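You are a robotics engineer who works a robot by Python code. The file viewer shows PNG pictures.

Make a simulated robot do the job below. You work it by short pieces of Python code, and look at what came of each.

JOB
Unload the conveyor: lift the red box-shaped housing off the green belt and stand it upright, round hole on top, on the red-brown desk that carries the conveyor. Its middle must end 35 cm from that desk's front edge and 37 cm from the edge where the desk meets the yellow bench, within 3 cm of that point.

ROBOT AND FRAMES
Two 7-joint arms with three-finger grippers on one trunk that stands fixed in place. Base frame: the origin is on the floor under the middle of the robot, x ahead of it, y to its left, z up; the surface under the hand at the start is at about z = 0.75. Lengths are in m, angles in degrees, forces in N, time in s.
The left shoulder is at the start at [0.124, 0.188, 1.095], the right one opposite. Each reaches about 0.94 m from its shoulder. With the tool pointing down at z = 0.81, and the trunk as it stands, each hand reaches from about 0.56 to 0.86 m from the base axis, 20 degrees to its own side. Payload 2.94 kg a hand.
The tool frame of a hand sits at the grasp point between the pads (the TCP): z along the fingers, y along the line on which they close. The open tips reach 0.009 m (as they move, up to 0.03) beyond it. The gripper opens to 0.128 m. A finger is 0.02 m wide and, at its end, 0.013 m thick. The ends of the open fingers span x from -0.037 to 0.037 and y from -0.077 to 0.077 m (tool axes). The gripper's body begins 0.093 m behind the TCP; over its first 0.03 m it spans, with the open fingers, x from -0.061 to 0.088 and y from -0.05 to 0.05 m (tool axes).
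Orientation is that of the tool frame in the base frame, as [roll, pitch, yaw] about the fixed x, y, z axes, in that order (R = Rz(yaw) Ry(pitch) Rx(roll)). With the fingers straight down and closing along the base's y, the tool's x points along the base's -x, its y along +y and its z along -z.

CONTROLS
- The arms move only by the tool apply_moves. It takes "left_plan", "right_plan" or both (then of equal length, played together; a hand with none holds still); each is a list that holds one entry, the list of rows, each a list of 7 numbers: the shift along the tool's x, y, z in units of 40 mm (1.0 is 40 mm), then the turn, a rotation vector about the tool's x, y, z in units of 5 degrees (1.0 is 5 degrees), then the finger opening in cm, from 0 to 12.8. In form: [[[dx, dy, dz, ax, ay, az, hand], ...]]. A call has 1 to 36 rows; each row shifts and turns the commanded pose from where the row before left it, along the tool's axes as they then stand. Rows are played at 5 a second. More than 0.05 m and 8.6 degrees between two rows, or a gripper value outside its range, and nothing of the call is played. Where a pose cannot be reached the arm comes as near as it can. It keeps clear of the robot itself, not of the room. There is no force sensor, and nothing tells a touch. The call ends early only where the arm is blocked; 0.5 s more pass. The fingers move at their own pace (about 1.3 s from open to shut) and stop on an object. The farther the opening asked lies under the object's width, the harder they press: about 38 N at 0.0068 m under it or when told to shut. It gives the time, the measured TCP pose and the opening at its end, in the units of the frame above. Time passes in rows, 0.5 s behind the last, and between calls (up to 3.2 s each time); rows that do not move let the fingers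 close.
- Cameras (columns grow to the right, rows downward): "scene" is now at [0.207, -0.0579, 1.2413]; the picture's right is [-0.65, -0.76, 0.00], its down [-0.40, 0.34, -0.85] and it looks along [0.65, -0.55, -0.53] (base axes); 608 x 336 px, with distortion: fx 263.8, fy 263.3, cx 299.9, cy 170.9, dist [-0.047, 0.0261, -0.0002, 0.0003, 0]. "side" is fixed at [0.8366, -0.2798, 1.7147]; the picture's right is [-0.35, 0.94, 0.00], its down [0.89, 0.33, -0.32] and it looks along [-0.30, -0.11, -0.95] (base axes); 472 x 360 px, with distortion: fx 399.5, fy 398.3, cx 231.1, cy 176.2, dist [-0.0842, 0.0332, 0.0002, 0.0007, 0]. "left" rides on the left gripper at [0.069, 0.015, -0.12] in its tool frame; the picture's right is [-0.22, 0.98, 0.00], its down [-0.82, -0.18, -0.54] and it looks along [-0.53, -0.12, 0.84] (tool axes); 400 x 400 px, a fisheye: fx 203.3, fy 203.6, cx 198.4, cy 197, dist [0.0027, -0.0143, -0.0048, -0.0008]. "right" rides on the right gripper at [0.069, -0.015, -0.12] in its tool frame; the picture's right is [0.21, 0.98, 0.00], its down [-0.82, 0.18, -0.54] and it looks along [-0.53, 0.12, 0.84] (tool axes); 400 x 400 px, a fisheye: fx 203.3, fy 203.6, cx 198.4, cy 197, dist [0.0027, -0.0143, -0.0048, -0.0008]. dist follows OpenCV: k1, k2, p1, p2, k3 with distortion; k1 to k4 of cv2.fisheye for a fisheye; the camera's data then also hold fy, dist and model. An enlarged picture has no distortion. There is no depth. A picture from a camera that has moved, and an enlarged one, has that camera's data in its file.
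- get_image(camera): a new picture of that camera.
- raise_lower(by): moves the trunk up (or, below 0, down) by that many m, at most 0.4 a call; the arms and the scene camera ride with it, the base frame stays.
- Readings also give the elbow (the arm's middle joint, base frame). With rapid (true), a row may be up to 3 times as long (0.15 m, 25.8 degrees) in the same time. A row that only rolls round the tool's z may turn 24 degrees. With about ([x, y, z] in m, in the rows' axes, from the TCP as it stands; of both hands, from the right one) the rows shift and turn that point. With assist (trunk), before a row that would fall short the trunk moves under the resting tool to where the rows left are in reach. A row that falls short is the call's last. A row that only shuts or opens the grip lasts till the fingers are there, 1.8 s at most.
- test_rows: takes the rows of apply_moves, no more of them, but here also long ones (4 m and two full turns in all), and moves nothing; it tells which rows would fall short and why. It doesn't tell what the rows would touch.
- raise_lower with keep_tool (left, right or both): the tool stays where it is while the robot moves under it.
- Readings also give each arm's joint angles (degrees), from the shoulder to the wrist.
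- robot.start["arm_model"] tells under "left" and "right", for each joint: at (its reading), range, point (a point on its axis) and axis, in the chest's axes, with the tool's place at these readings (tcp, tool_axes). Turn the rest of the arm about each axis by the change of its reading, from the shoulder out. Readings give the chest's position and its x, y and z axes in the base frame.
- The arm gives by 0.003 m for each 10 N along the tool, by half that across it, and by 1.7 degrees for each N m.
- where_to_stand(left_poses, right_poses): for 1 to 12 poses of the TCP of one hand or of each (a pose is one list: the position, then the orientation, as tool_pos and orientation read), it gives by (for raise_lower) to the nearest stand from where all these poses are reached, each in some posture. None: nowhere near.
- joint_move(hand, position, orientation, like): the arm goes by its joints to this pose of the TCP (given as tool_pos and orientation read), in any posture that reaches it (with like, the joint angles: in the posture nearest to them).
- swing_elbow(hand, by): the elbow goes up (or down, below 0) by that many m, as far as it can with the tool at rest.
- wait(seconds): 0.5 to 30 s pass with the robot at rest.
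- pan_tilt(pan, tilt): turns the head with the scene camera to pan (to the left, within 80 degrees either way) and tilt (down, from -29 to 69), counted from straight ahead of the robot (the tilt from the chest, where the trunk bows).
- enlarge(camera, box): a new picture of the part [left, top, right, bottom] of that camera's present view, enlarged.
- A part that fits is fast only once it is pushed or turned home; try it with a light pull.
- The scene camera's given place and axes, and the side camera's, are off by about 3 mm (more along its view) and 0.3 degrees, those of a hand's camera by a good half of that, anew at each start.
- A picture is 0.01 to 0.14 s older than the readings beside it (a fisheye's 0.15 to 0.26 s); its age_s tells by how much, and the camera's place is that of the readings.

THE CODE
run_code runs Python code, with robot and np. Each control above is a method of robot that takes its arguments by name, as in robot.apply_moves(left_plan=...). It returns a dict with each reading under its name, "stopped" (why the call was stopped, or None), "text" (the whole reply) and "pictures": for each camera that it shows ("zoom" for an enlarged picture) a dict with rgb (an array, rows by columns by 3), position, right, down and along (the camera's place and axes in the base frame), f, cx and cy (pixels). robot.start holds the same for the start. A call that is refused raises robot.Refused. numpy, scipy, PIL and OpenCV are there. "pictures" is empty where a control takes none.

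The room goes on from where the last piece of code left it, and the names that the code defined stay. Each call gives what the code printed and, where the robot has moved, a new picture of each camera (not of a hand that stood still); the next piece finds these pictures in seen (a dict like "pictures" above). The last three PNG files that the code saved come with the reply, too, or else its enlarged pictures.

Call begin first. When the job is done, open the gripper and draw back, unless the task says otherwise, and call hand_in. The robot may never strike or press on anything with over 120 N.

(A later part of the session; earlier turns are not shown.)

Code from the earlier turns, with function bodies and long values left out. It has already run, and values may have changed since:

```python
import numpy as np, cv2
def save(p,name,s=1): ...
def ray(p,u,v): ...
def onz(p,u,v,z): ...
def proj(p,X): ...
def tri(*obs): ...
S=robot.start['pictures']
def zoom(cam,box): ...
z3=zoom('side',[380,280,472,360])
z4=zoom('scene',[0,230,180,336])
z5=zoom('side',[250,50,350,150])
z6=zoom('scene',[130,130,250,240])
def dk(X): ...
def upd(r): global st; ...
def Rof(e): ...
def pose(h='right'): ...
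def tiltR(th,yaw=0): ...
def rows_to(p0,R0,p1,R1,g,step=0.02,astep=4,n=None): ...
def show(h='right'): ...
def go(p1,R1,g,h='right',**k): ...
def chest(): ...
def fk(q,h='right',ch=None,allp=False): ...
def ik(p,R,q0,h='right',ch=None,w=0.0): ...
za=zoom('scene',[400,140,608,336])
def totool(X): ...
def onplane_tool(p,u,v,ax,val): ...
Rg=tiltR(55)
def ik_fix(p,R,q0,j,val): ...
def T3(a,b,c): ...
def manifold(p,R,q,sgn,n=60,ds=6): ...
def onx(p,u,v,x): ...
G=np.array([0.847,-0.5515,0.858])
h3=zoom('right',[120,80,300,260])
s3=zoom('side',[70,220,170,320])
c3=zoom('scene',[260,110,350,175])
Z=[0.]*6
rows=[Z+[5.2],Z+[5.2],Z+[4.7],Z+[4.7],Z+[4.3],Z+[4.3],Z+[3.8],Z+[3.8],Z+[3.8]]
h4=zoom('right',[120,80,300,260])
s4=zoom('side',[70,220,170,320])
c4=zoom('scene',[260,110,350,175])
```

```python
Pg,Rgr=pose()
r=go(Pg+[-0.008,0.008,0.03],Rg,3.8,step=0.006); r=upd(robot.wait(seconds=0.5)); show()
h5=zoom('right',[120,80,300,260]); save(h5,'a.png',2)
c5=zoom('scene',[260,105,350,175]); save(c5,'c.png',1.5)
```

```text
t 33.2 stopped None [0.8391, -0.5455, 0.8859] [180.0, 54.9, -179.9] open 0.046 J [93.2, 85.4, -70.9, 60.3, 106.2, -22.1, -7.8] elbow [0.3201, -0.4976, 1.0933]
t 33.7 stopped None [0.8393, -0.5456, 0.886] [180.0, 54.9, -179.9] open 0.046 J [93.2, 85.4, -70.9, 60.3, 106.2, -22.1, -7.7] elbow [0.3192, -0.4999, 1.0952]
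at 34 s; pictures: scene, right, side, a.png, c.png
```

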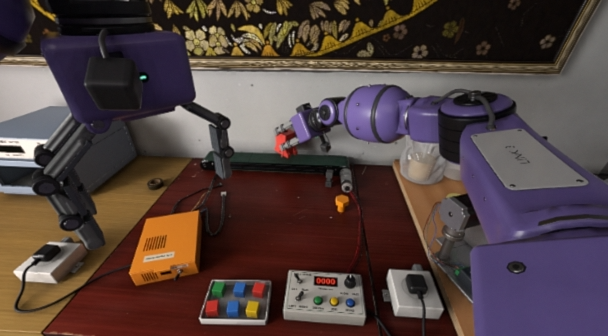

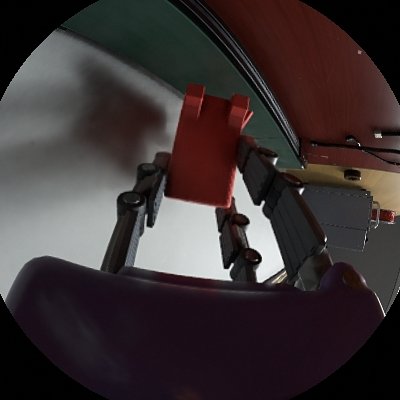

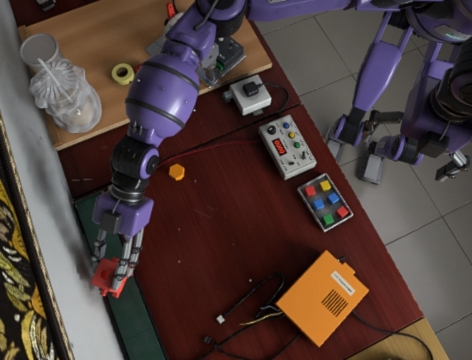

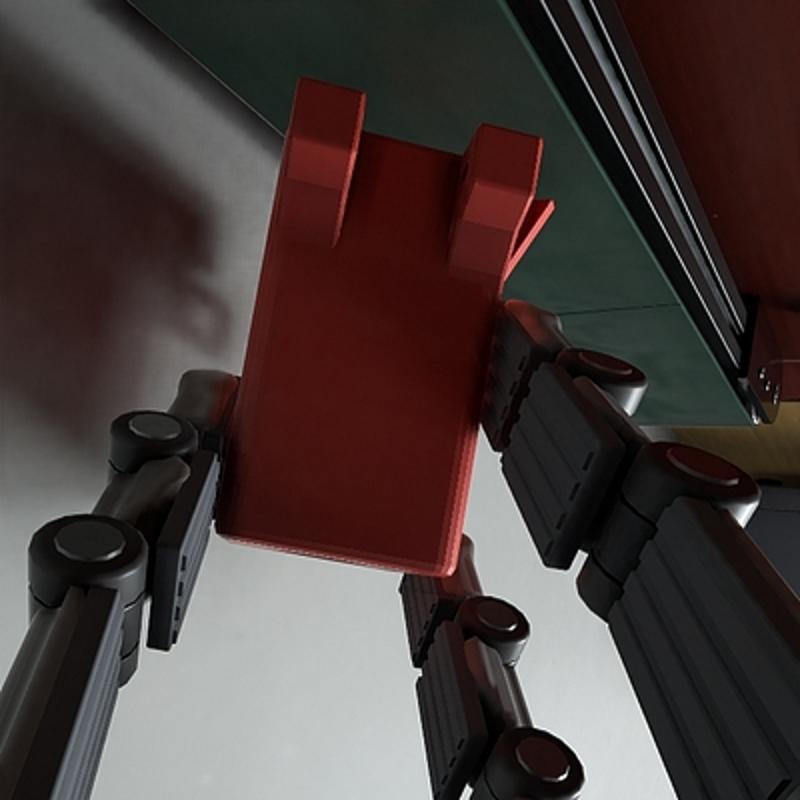

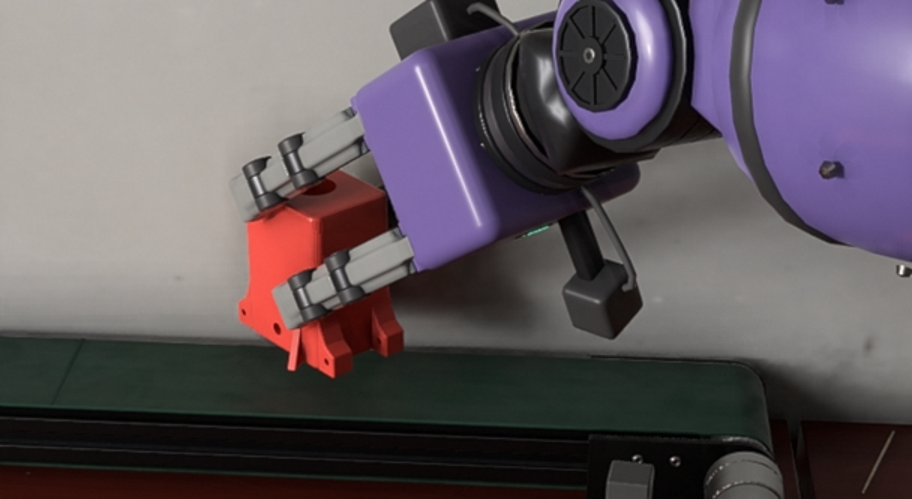

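```python
A=np.array([0.696,0.143,0.75]); e1=np.array([-1,-1,0])/2**.5; e2=np.array([1,-1,0])/2**.5
T=A+0.37*e1+0.35*e2; print(T, proj(S['side'],T)*2.5, proj(S['scene'],T))
off=np.array([0.0195,-0.0005,0])
up=np.array([T[0]-off[0],T[1]-off[1],0.89])
p0,R0=pose()
mid=np.array([0.75,-0.455,0.90])
rows=rows_to(p0,R0,mid,Rg,3.8,step=.015)+rows_to(mid,Rg,up,Rg,3.8,step=.015)+rows_to(up,Rg,up-[0,0,0.08],Rg,3.8,step=.015)
print(robot.test_rows(right_plan=[rows])['text'])
r=go(mid,Rg,3.8,step=0.012); r=upd(robot.wait(seconds=0.5)); show()
d1=zoom('right',[190,0,390,200]); save(d1,'a.png',2)
```

```text
[ 0.6819 -0.3661  0.75  ] [[550.1536 587.3123]] [[274.234  213.9226]]
every row is in reach
t 36.3 stopped None [0.7499, -0.4528, 0.9011] [179.8, 55.0, 179.7] open 0.046 J [91.4, 100.6, -72.7, 97.4, 54.4, -23.7, 53.3] elbow [0.245, -0.5323, 1.1436]
t 36.8 stopped None [0.7501, -0.4527, 0.9011] [179.7, 55.0, 179.7] open 0.046 J [91.4, 100.6, -72.7, 97.3, 54.5, -23.7, 53.2] elbow [0.245, -0.5323, 1.1436]
at 37 s; pictures: scene, right, side, a.png
```

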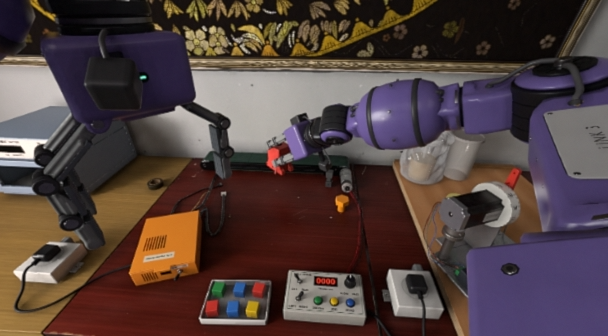

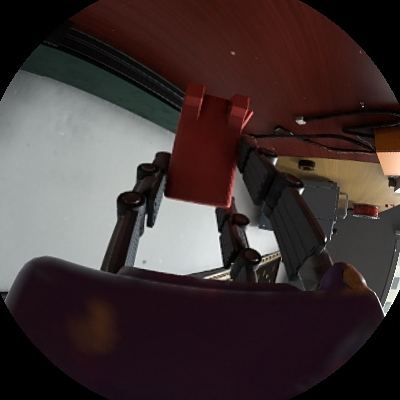

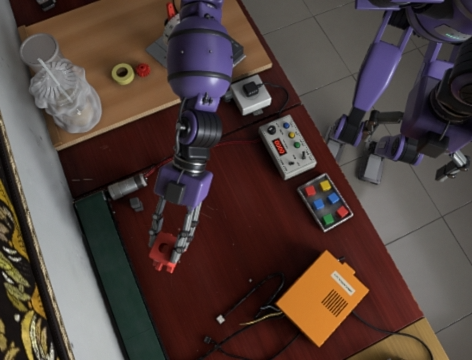

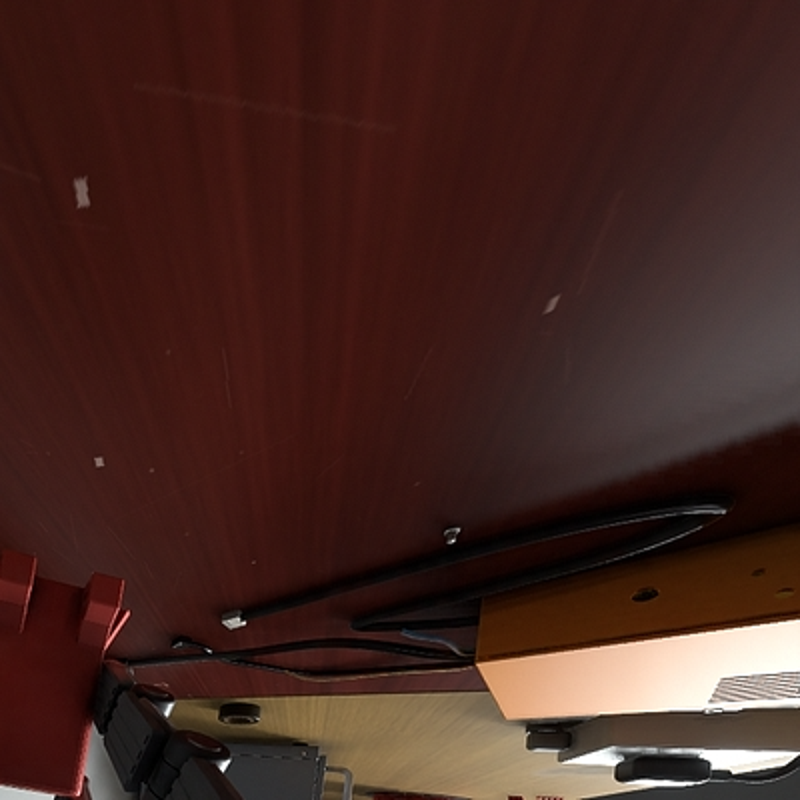

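```python
r=go(up,Rg,3.8,step=0.012); r=upd(robot.wait(seconds=0.5)); show()
d2=zoom('right',[70,0,290,200]); save(d2,'a.png',2)
for uv in [(82,192),(99,461),(551,304)]:
    X=onz(d1,uv[0]/2,uv[1]/2,.75); print(X,proj(d2,X)*2)
```

```text
t 39.3 stopped None [0.6607, -0.3674, 0.891] [179.9, 55.0, 179.8] open 0.046 J [85.6, 107.8, -68.2, 122.6, 30.5, -36.1, 82.1] elbow [0.2086, -0.5379, 1.1606]
t 39.8 stopped None [0.6609, -0.3675, 0.8909] [179.8, 55.0, 179.7] open 0.046 J [85.6, 107.8, -68.2, 122.6, 30.6, -36.0, 82.0] elbow [0.2084, -0.5372, 1.1592]
[ 0.7022 -0.4678  0.75  ] [[456.1059 331.0268]]
[ 0.775  -0.4379  0.75  ] [[514.4826 413.2166]]
[ 0.6917 -0.3309  0.75  ] [[660.8358 373.864 ]]
at 40 s; pictures: scene, right, side, a.png
```

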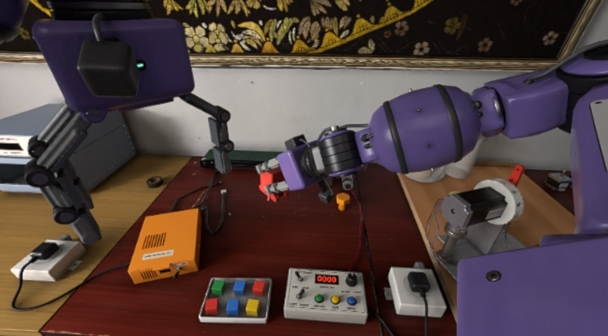

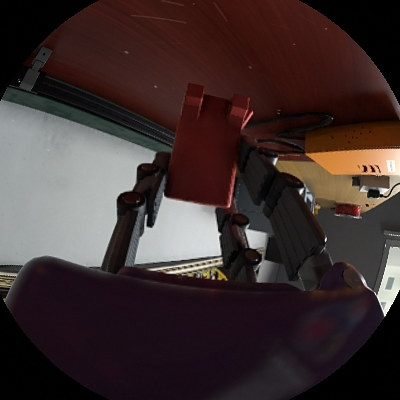

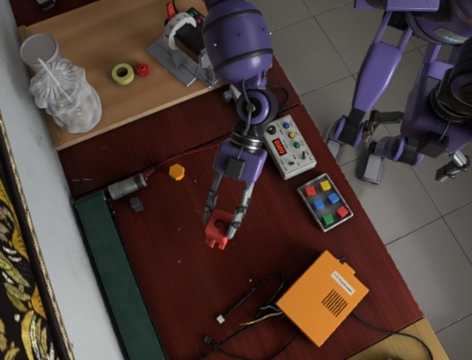

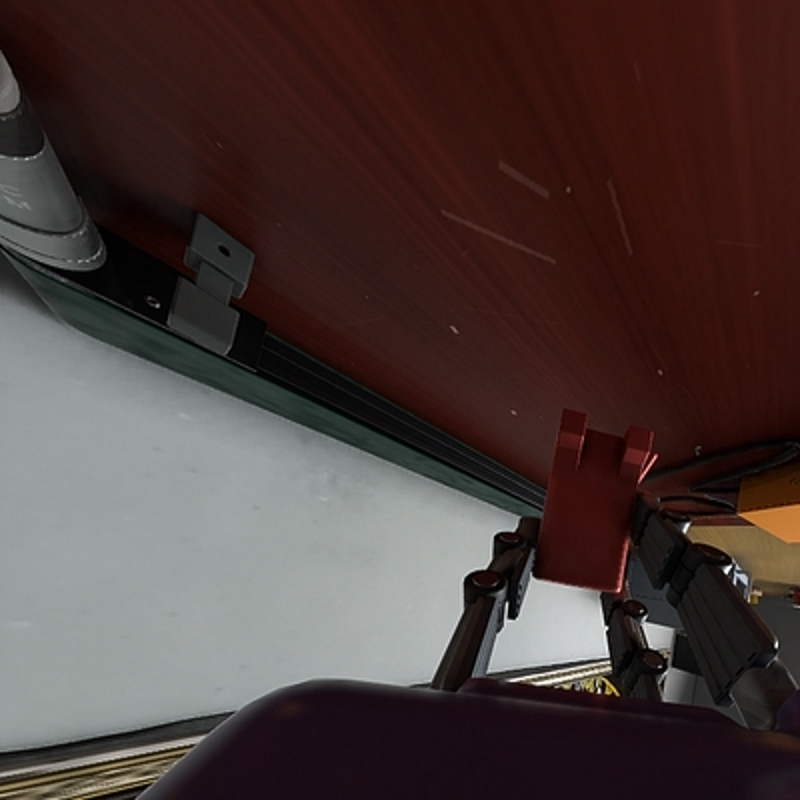

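```python
for a,b in [((82,192),(454,330)),((99,461),(514,412)),((551,304),(660,372))]: print(tri((d1,a[0]/2,a[1]/2),(d2,b[0]/2,b[1]/2)))
r=go([up[0],up[1],0.826],Rg,3.8,step=0.008); r=upd(robot.wait(seconds=0.5)); show()
h6=zoom('right',[120,40,300,220]); save(h6,'a.png',2)
u,v=proj(seen['scene'],T+[0,0,0.04])[0]
c6=zoom('scene',[int(u-45),int(v-35),int(u+65),int(v+35)]); save(c6,'c.png',1.5)
```

```text
(array([ 0.7012, -0.4682,  0.751 ]), [0.0005, 0.0005])
(array([ 0.775 , -0.4381,  0.7494]), [0.0005, 0.0005])
(array([ 0.6912, -0.3315,  0.75  ]), [0.0006, 0.0006])
t 42.0 stopped None [0.6653, -0.3654, 0.8242] [179.7, 55.0, 179.7] open 0.046 J [78.6, 101.7, -69.2, 119.4, 16.1, -36.0, 92.2] elbow [0.2286, -0.537, 1.126]
t 42.5 stopped None [0.6652, -0.3652, 0.8247] [179.7, 55.0, 179.7] open 0.046 J [78.7, 101.8, -69.2, 119.4, 16.2, -35.9, 92.2] elbow [0.2286, -0.537, 1.126]
at 43 s; pictures: scene, right, side, a.png, c.png
```

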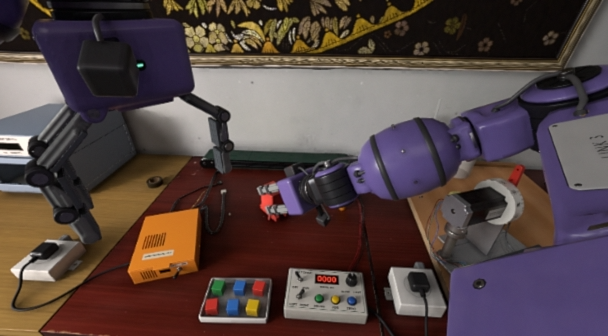

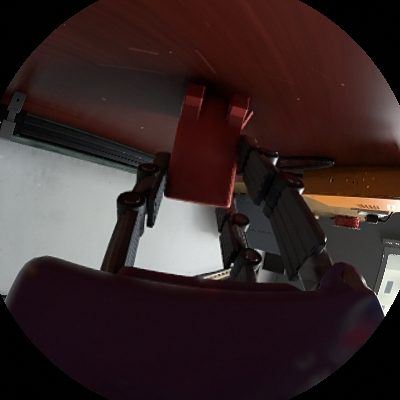

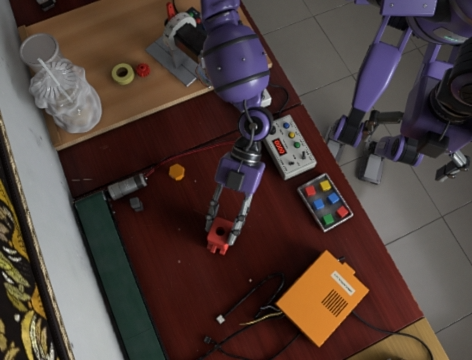

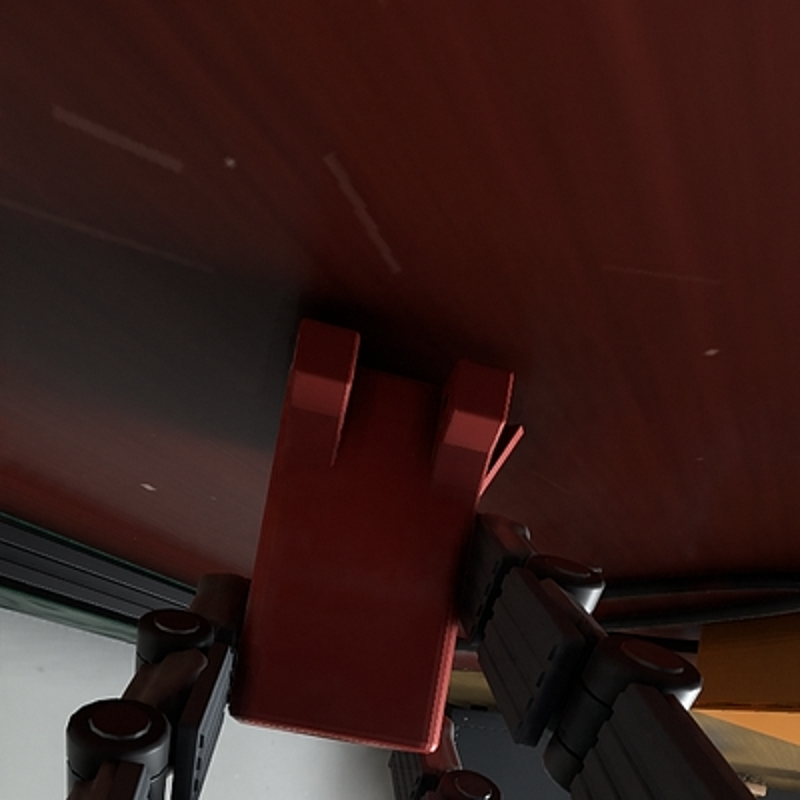

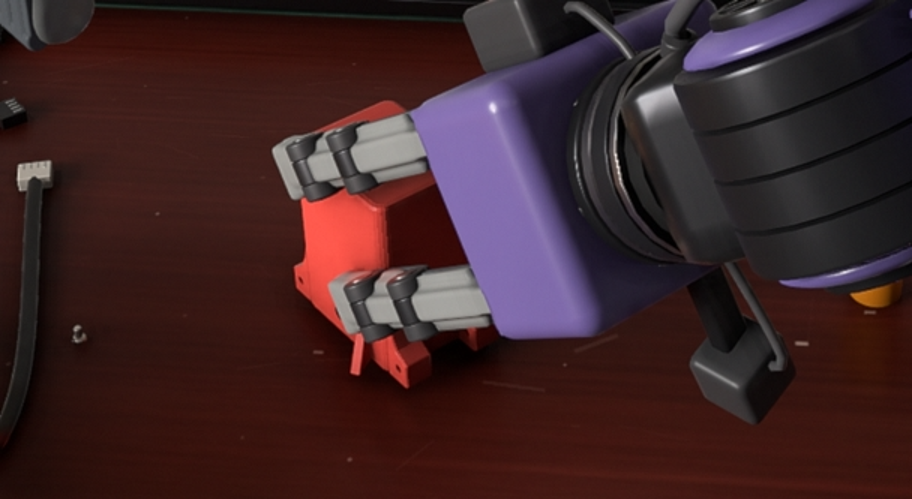

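```python
p0,R0=pose()
r=go([up[0]+0.001,up[1],0.8163],Rg,3.8,step=0.002); r=upd(robot.wait(seconds=0.5)); show()
h7=zoom('right',[120,40,300,220]); save(h7,'a.png',2)
c7=zoom('scene',[int(u-45),int(v-35),int(u+65),int(v+35)]); save(c7,'c.png',1.5)
for uv in [(302,320),(513,372)]:
    X=onx(h7,uv[0]/2,uv[1]/2,pose()[0][0]-0.0205); print(X)
```

```text
t 43.6 stopped None [0.6632, -0.3663, 0.8202] [-179.1, 55.1, -179.5] open 0.046 J [77.8, 101.3, -69.2, 119.3, 14.3, -36.4, 93.1] elbow [0.2323, -0.54, 1.123]
t 44.1 stopped None [0.6631, -0.3662, 0.8202] [-179.1, 55.3, -179.4] open 0.046 J [77.7, 101.3, -69.1, 119.4, 14.2, -36.5, 93.2] elbow [0.2323, -0.54, 1.123]
[ 0.6426 -0.3882  0.752 ]
[ 0.6426 -0.3457  0.7513]
at 44 s; pictures: scene, right, side, a.png, c.png
```

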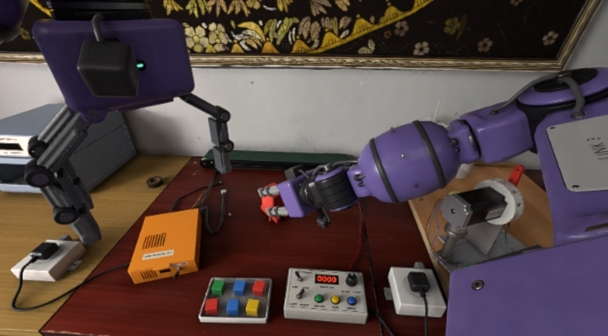

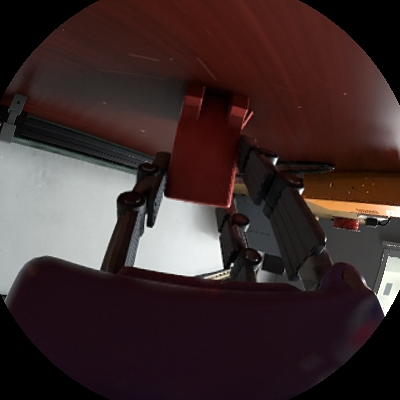

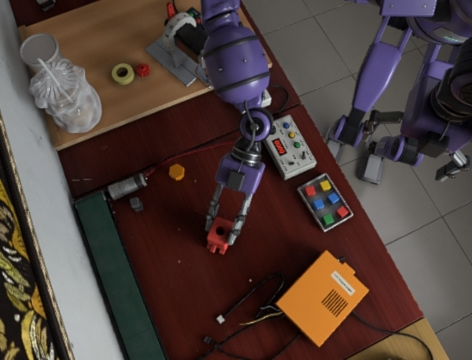

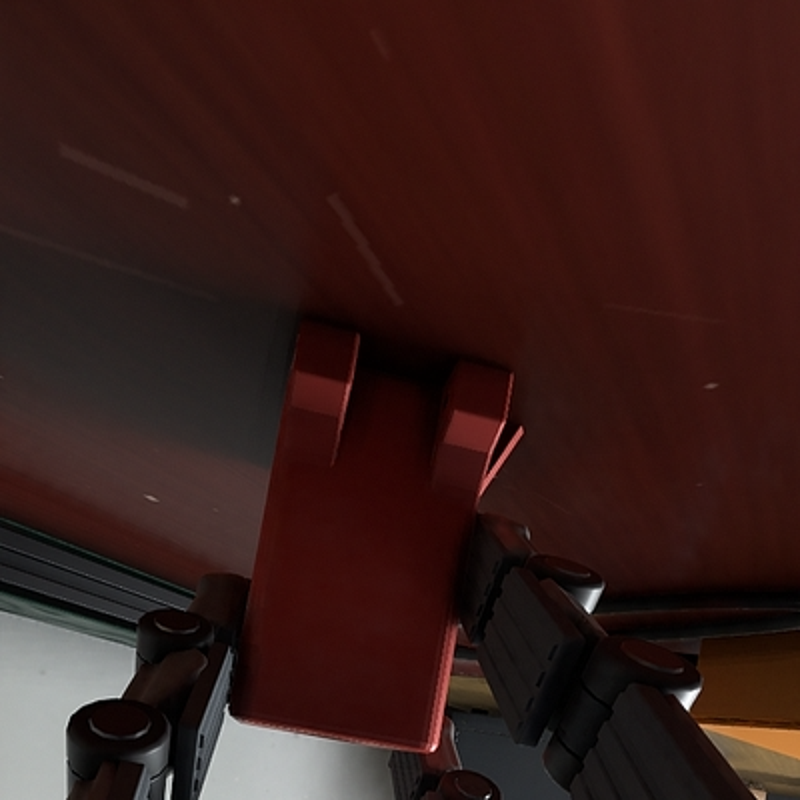

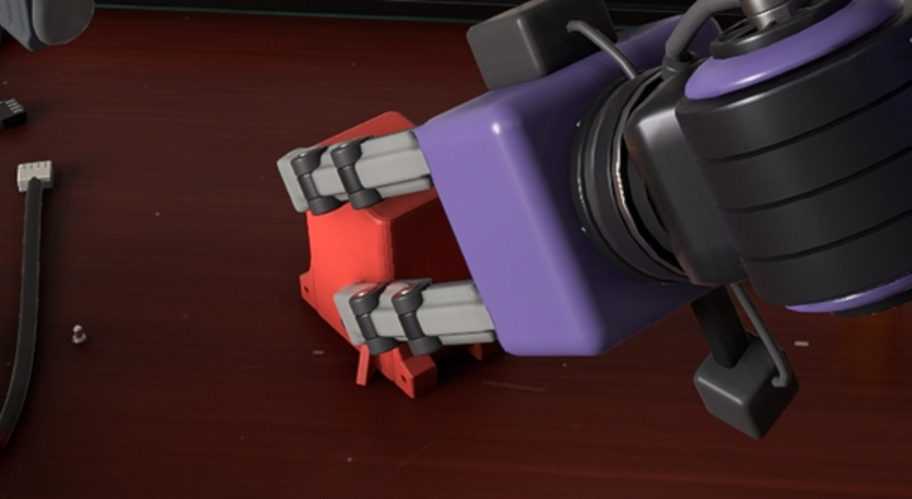

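```python
dz=Rg.inv().apply([0,0,0.002])/0.04
rows=[[*map(float,dz),0,0,0,3.8],Z+[3.8],Z+[4.4],Z+[4.4],Z+[4.9],Z+[4.9],Z+[5.6],Z+[6.5],Z+[7.5],Z+[7.5]]
r=upd(robot.apply_moves(right_plan=[rows])); show()
h8=zoom('right',[120,40,300,220]); save(h8,'a.png',2)
c8=zoom('scene',[int(u-45),int(v-35),int(u+65),int(v+35)]); save(c8,'c.png',1.5)
```

```text
t 47.0 stopped None [0.6638, -0.3664, 0.819] [-179.4, 55.0, -179.2] open 0.0745 J [77.5, 101.5, -69.1, 119.2, 13.9, -35.5, 93.3] elbow [0.2314, -0.5376, 1.1251]
at 47 s; pictures: scene, right, side, a.png, c.png
```

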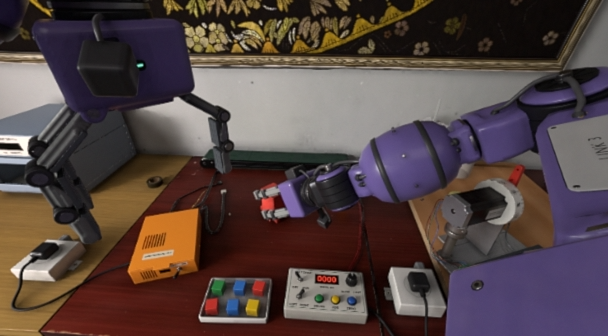

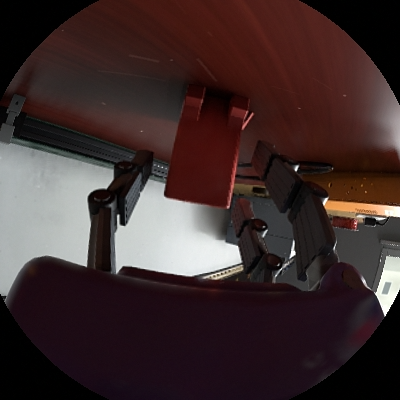

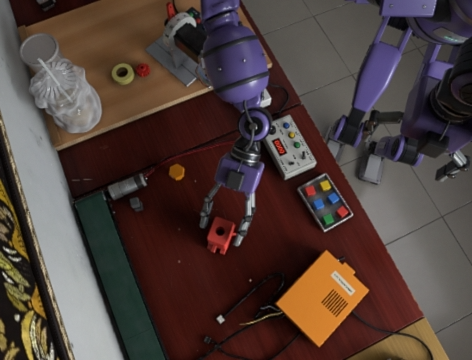

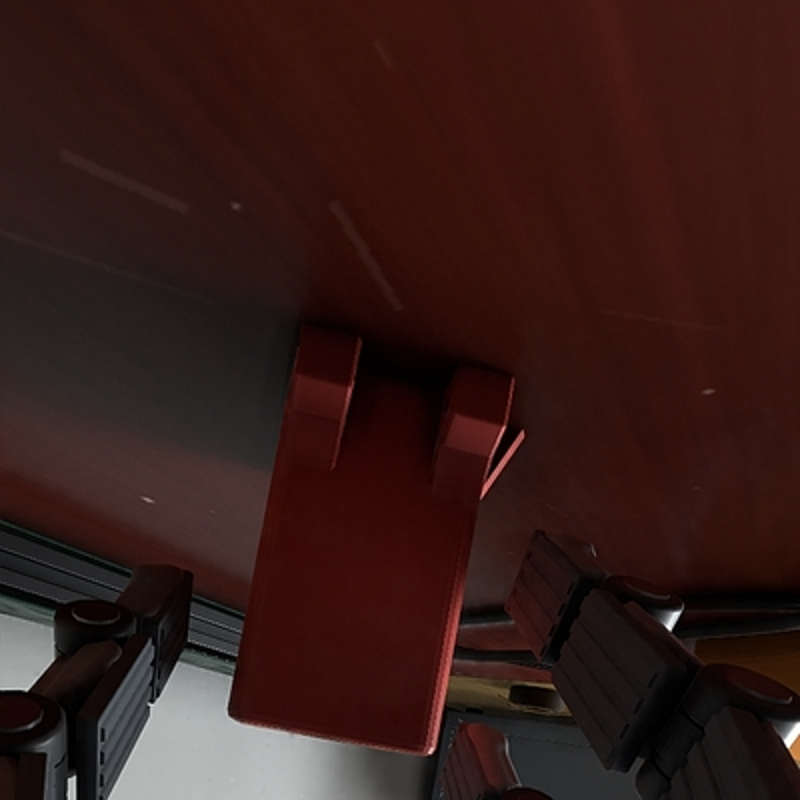

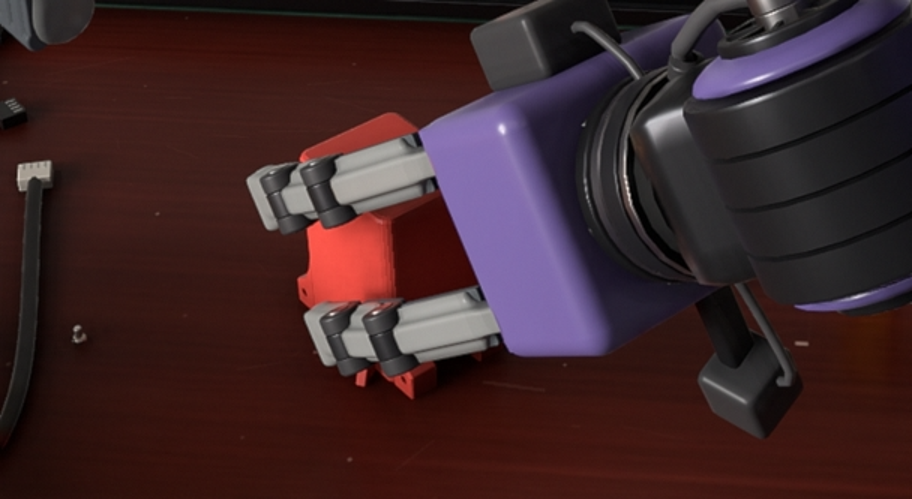

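```python
p0,R0=pose()
b1=p0+[-0.03,0,0.09]; b2=np.array([0.63,-0.42,1.04])
rows=rows_to(p0,R0,b1,Rg,9.5,step=.012)+rows_to(b1,Rg,b2,Rg,12.8,step=.015)
print(robot.test_rows(right_plan=[rows])['text'])
r=go(b1,Rg,9.5,step=0.012)
r=go(b2,Rg,12.8,step=0.015); r=upd(robot.wait(seconds=1.0)); show()
e_s=zoom('side',[180,195,260,275]); save(e_s,'a.png',2)
e_c=zoom('scene',[int(u-45),int(v-35),int(u+65),int(v+35)]); save(e_c,'b.png',1.5)
e_f=robot.get_image(camera='side')['pictures']['side']; save(e_f,'c.png',2.5)
```

```text
every row is in reach
t 49.1 stopped None [0.6326, -0.3655, 0.9099] [-179.9, 54.6, 179.9] open 0.0946 J [81.7, 113.2, -63.9, 127.9, 31.6, -36.0, 83.6] elbow [0.1855, -0.5382, 1.1838]
t 51.6 stopped None [0.6285, -0.4212, 1.0376] [179.9, 55.2, 179.7] open 0.1276 J [88.7, 125.6, -57.2, 121.3, 72.8, -31.1, 48.5] elbow [0.1178, -0.5243, 1.232]
t 52.6 stopped None [0.6286, -0.4208, 1.0374] [179.9, 55.2, 179.8] open 0.1276 J [88.7, 125.6, -57.2, 121.3, 72.6, -31.1, 48.7] elbow [0.1188, -0.5269, 1.2327]
at 53 s; pictures: scene, right, side, a.png, b.png, c.png
```

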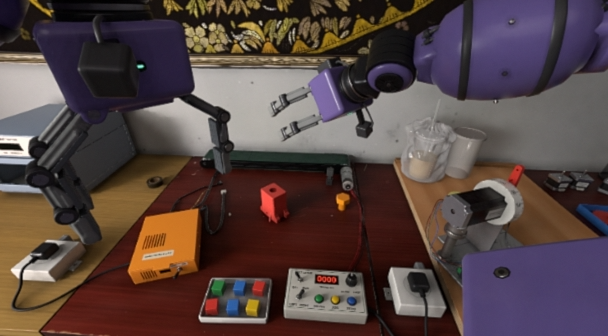

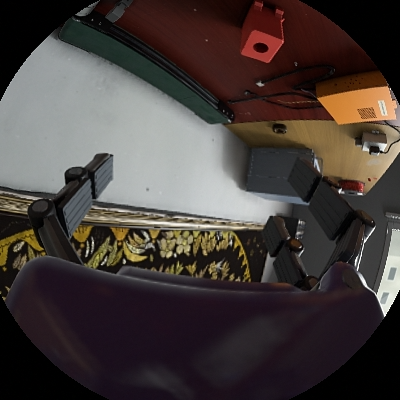

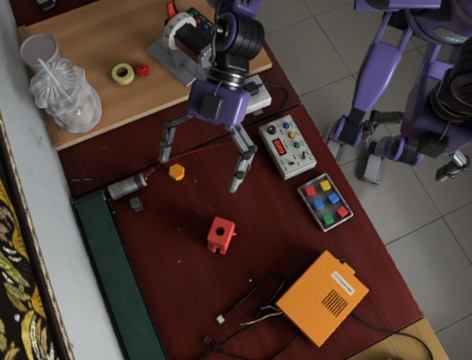

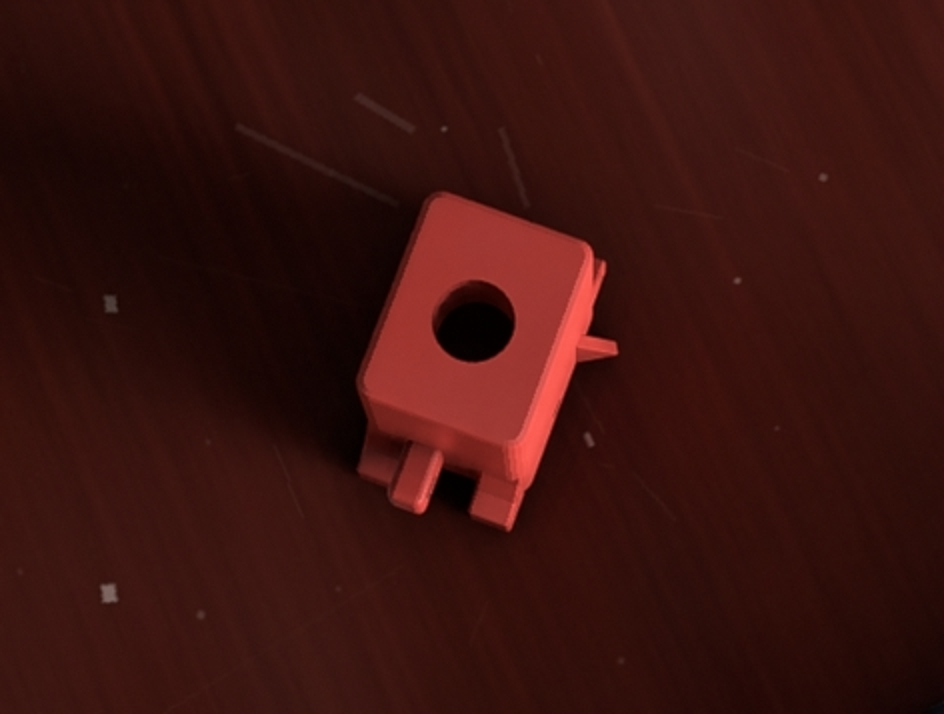

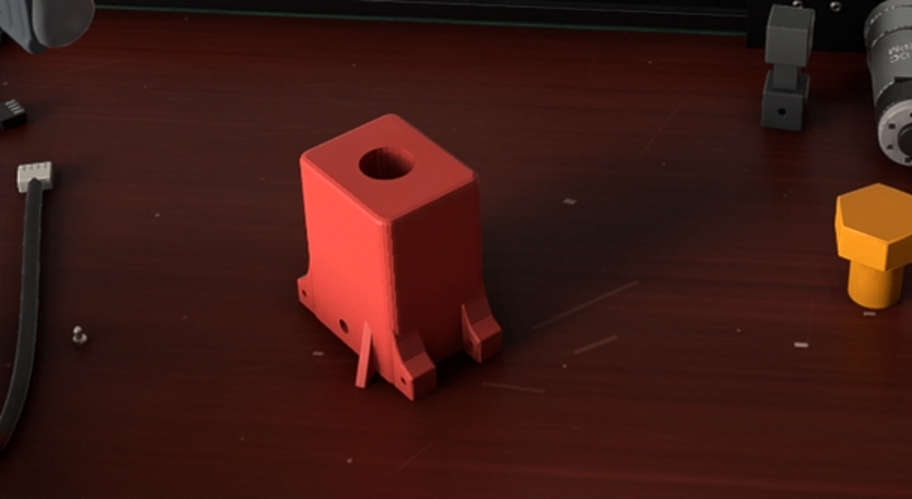

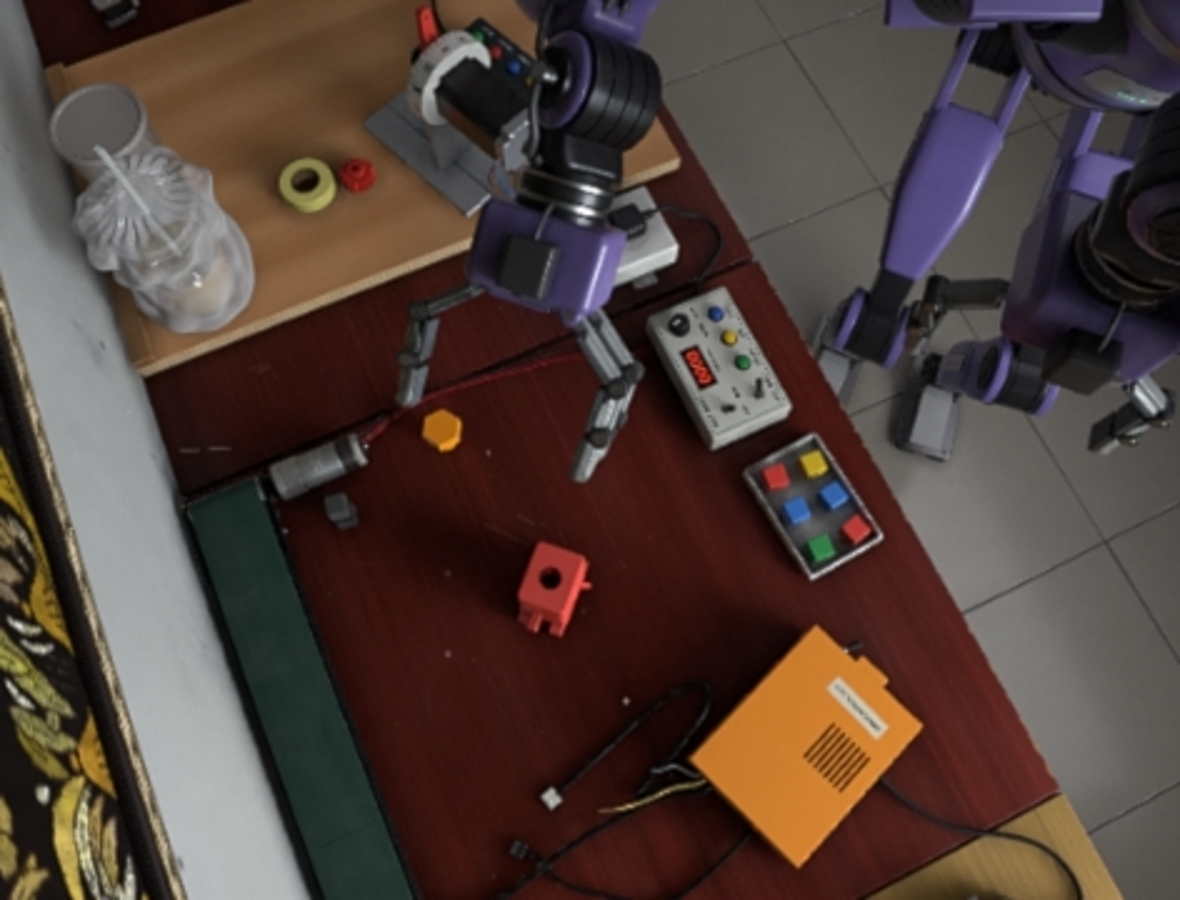

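```python
X,e=tri((e_s,474/2,321/2),(e_c,388/1.5,163/1.5)); print(X,e,dk(X))
def dl(X,a,b):
    d=(b-a)[:2]/np.linalg.norm((b-a)[:2]); w=(X-a)[:2]; return abs(d[0]*w[1]-d[1]*w[0])
Xs=onz(e_s,474/2,321/2,0.828); a=onz(z3,230,157,.75)
print('side only: front',dl(Xs,a,onz(z5,246,195,.75)),'seam',dl(Xs,a,onz(z3,0,277,.75)))
Xc=onz(e_c,388/1.5,163/1.5,0.828); print('scene only: seam',dl(Xc,onz(z4,149,316,.75),onz(z6,316,79,.75)))
zz=zoom('scene',[400,140,608,336]); save(np.vstack([za['rgb'],zz['rgb']]),'a.png',1.3)
save(np.abs(e_f['rgb'].astype(int)-S['side']['rgb']).clip(0,85).astype(np.uint8)*3,'b.png',2)
```

```text
[ 0.6848 -0.3656  0.8308] [0.0043, 0.0043] [0.3675 0.3517 0.8308]
side only: front 0.3534271296374635 seam 0.3672622551676178
scene only: seam 0.36971650352933977
at 53 s; pictures: a.png, b.png
```

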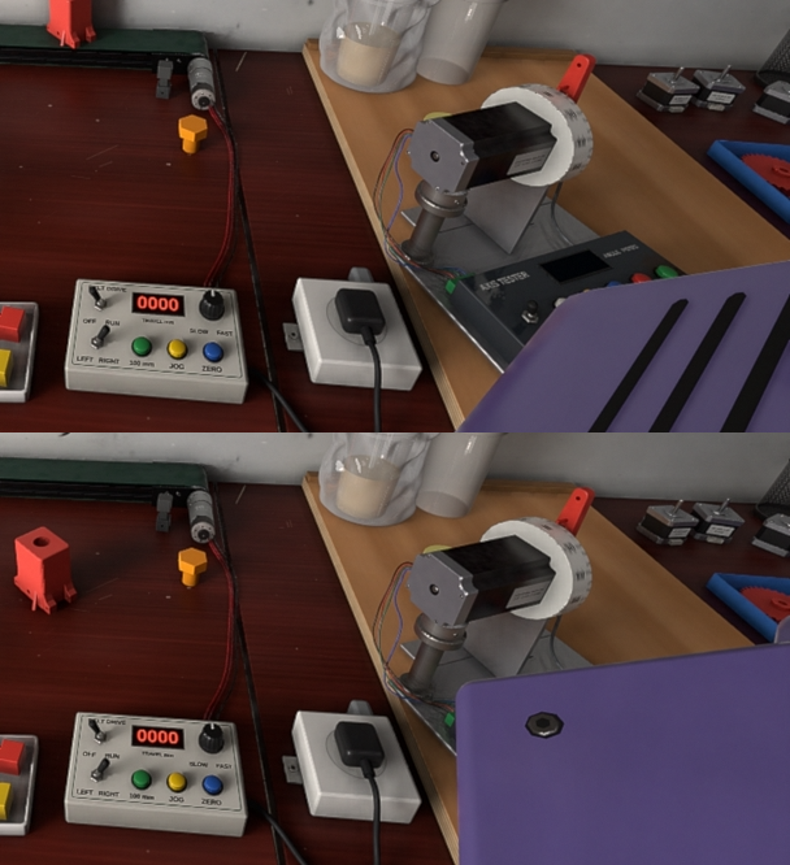

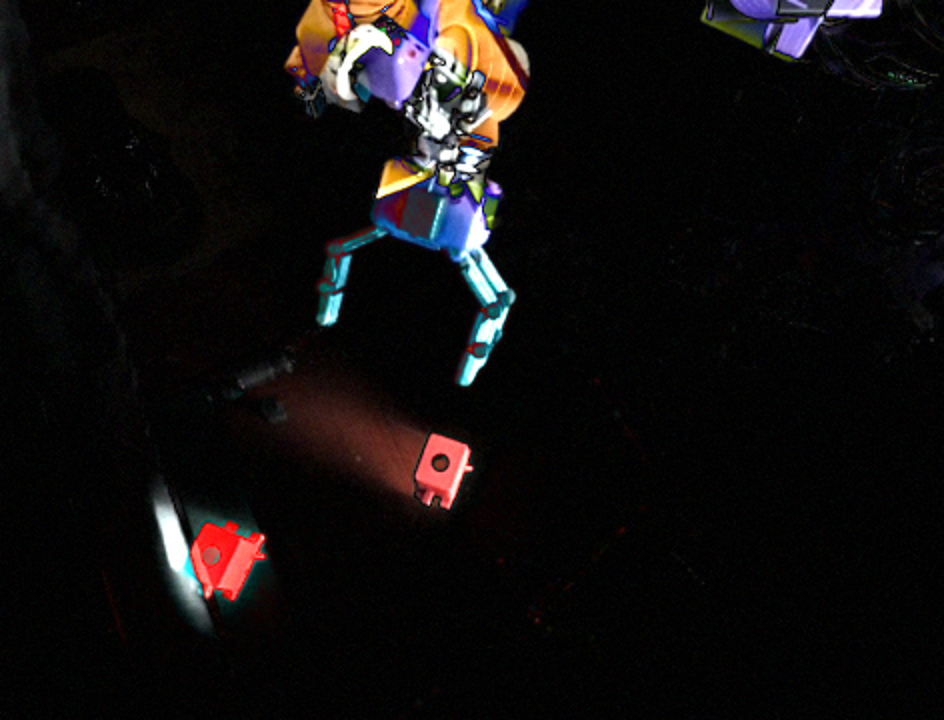

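Request:
hand_in()

```text
Handed in.
```

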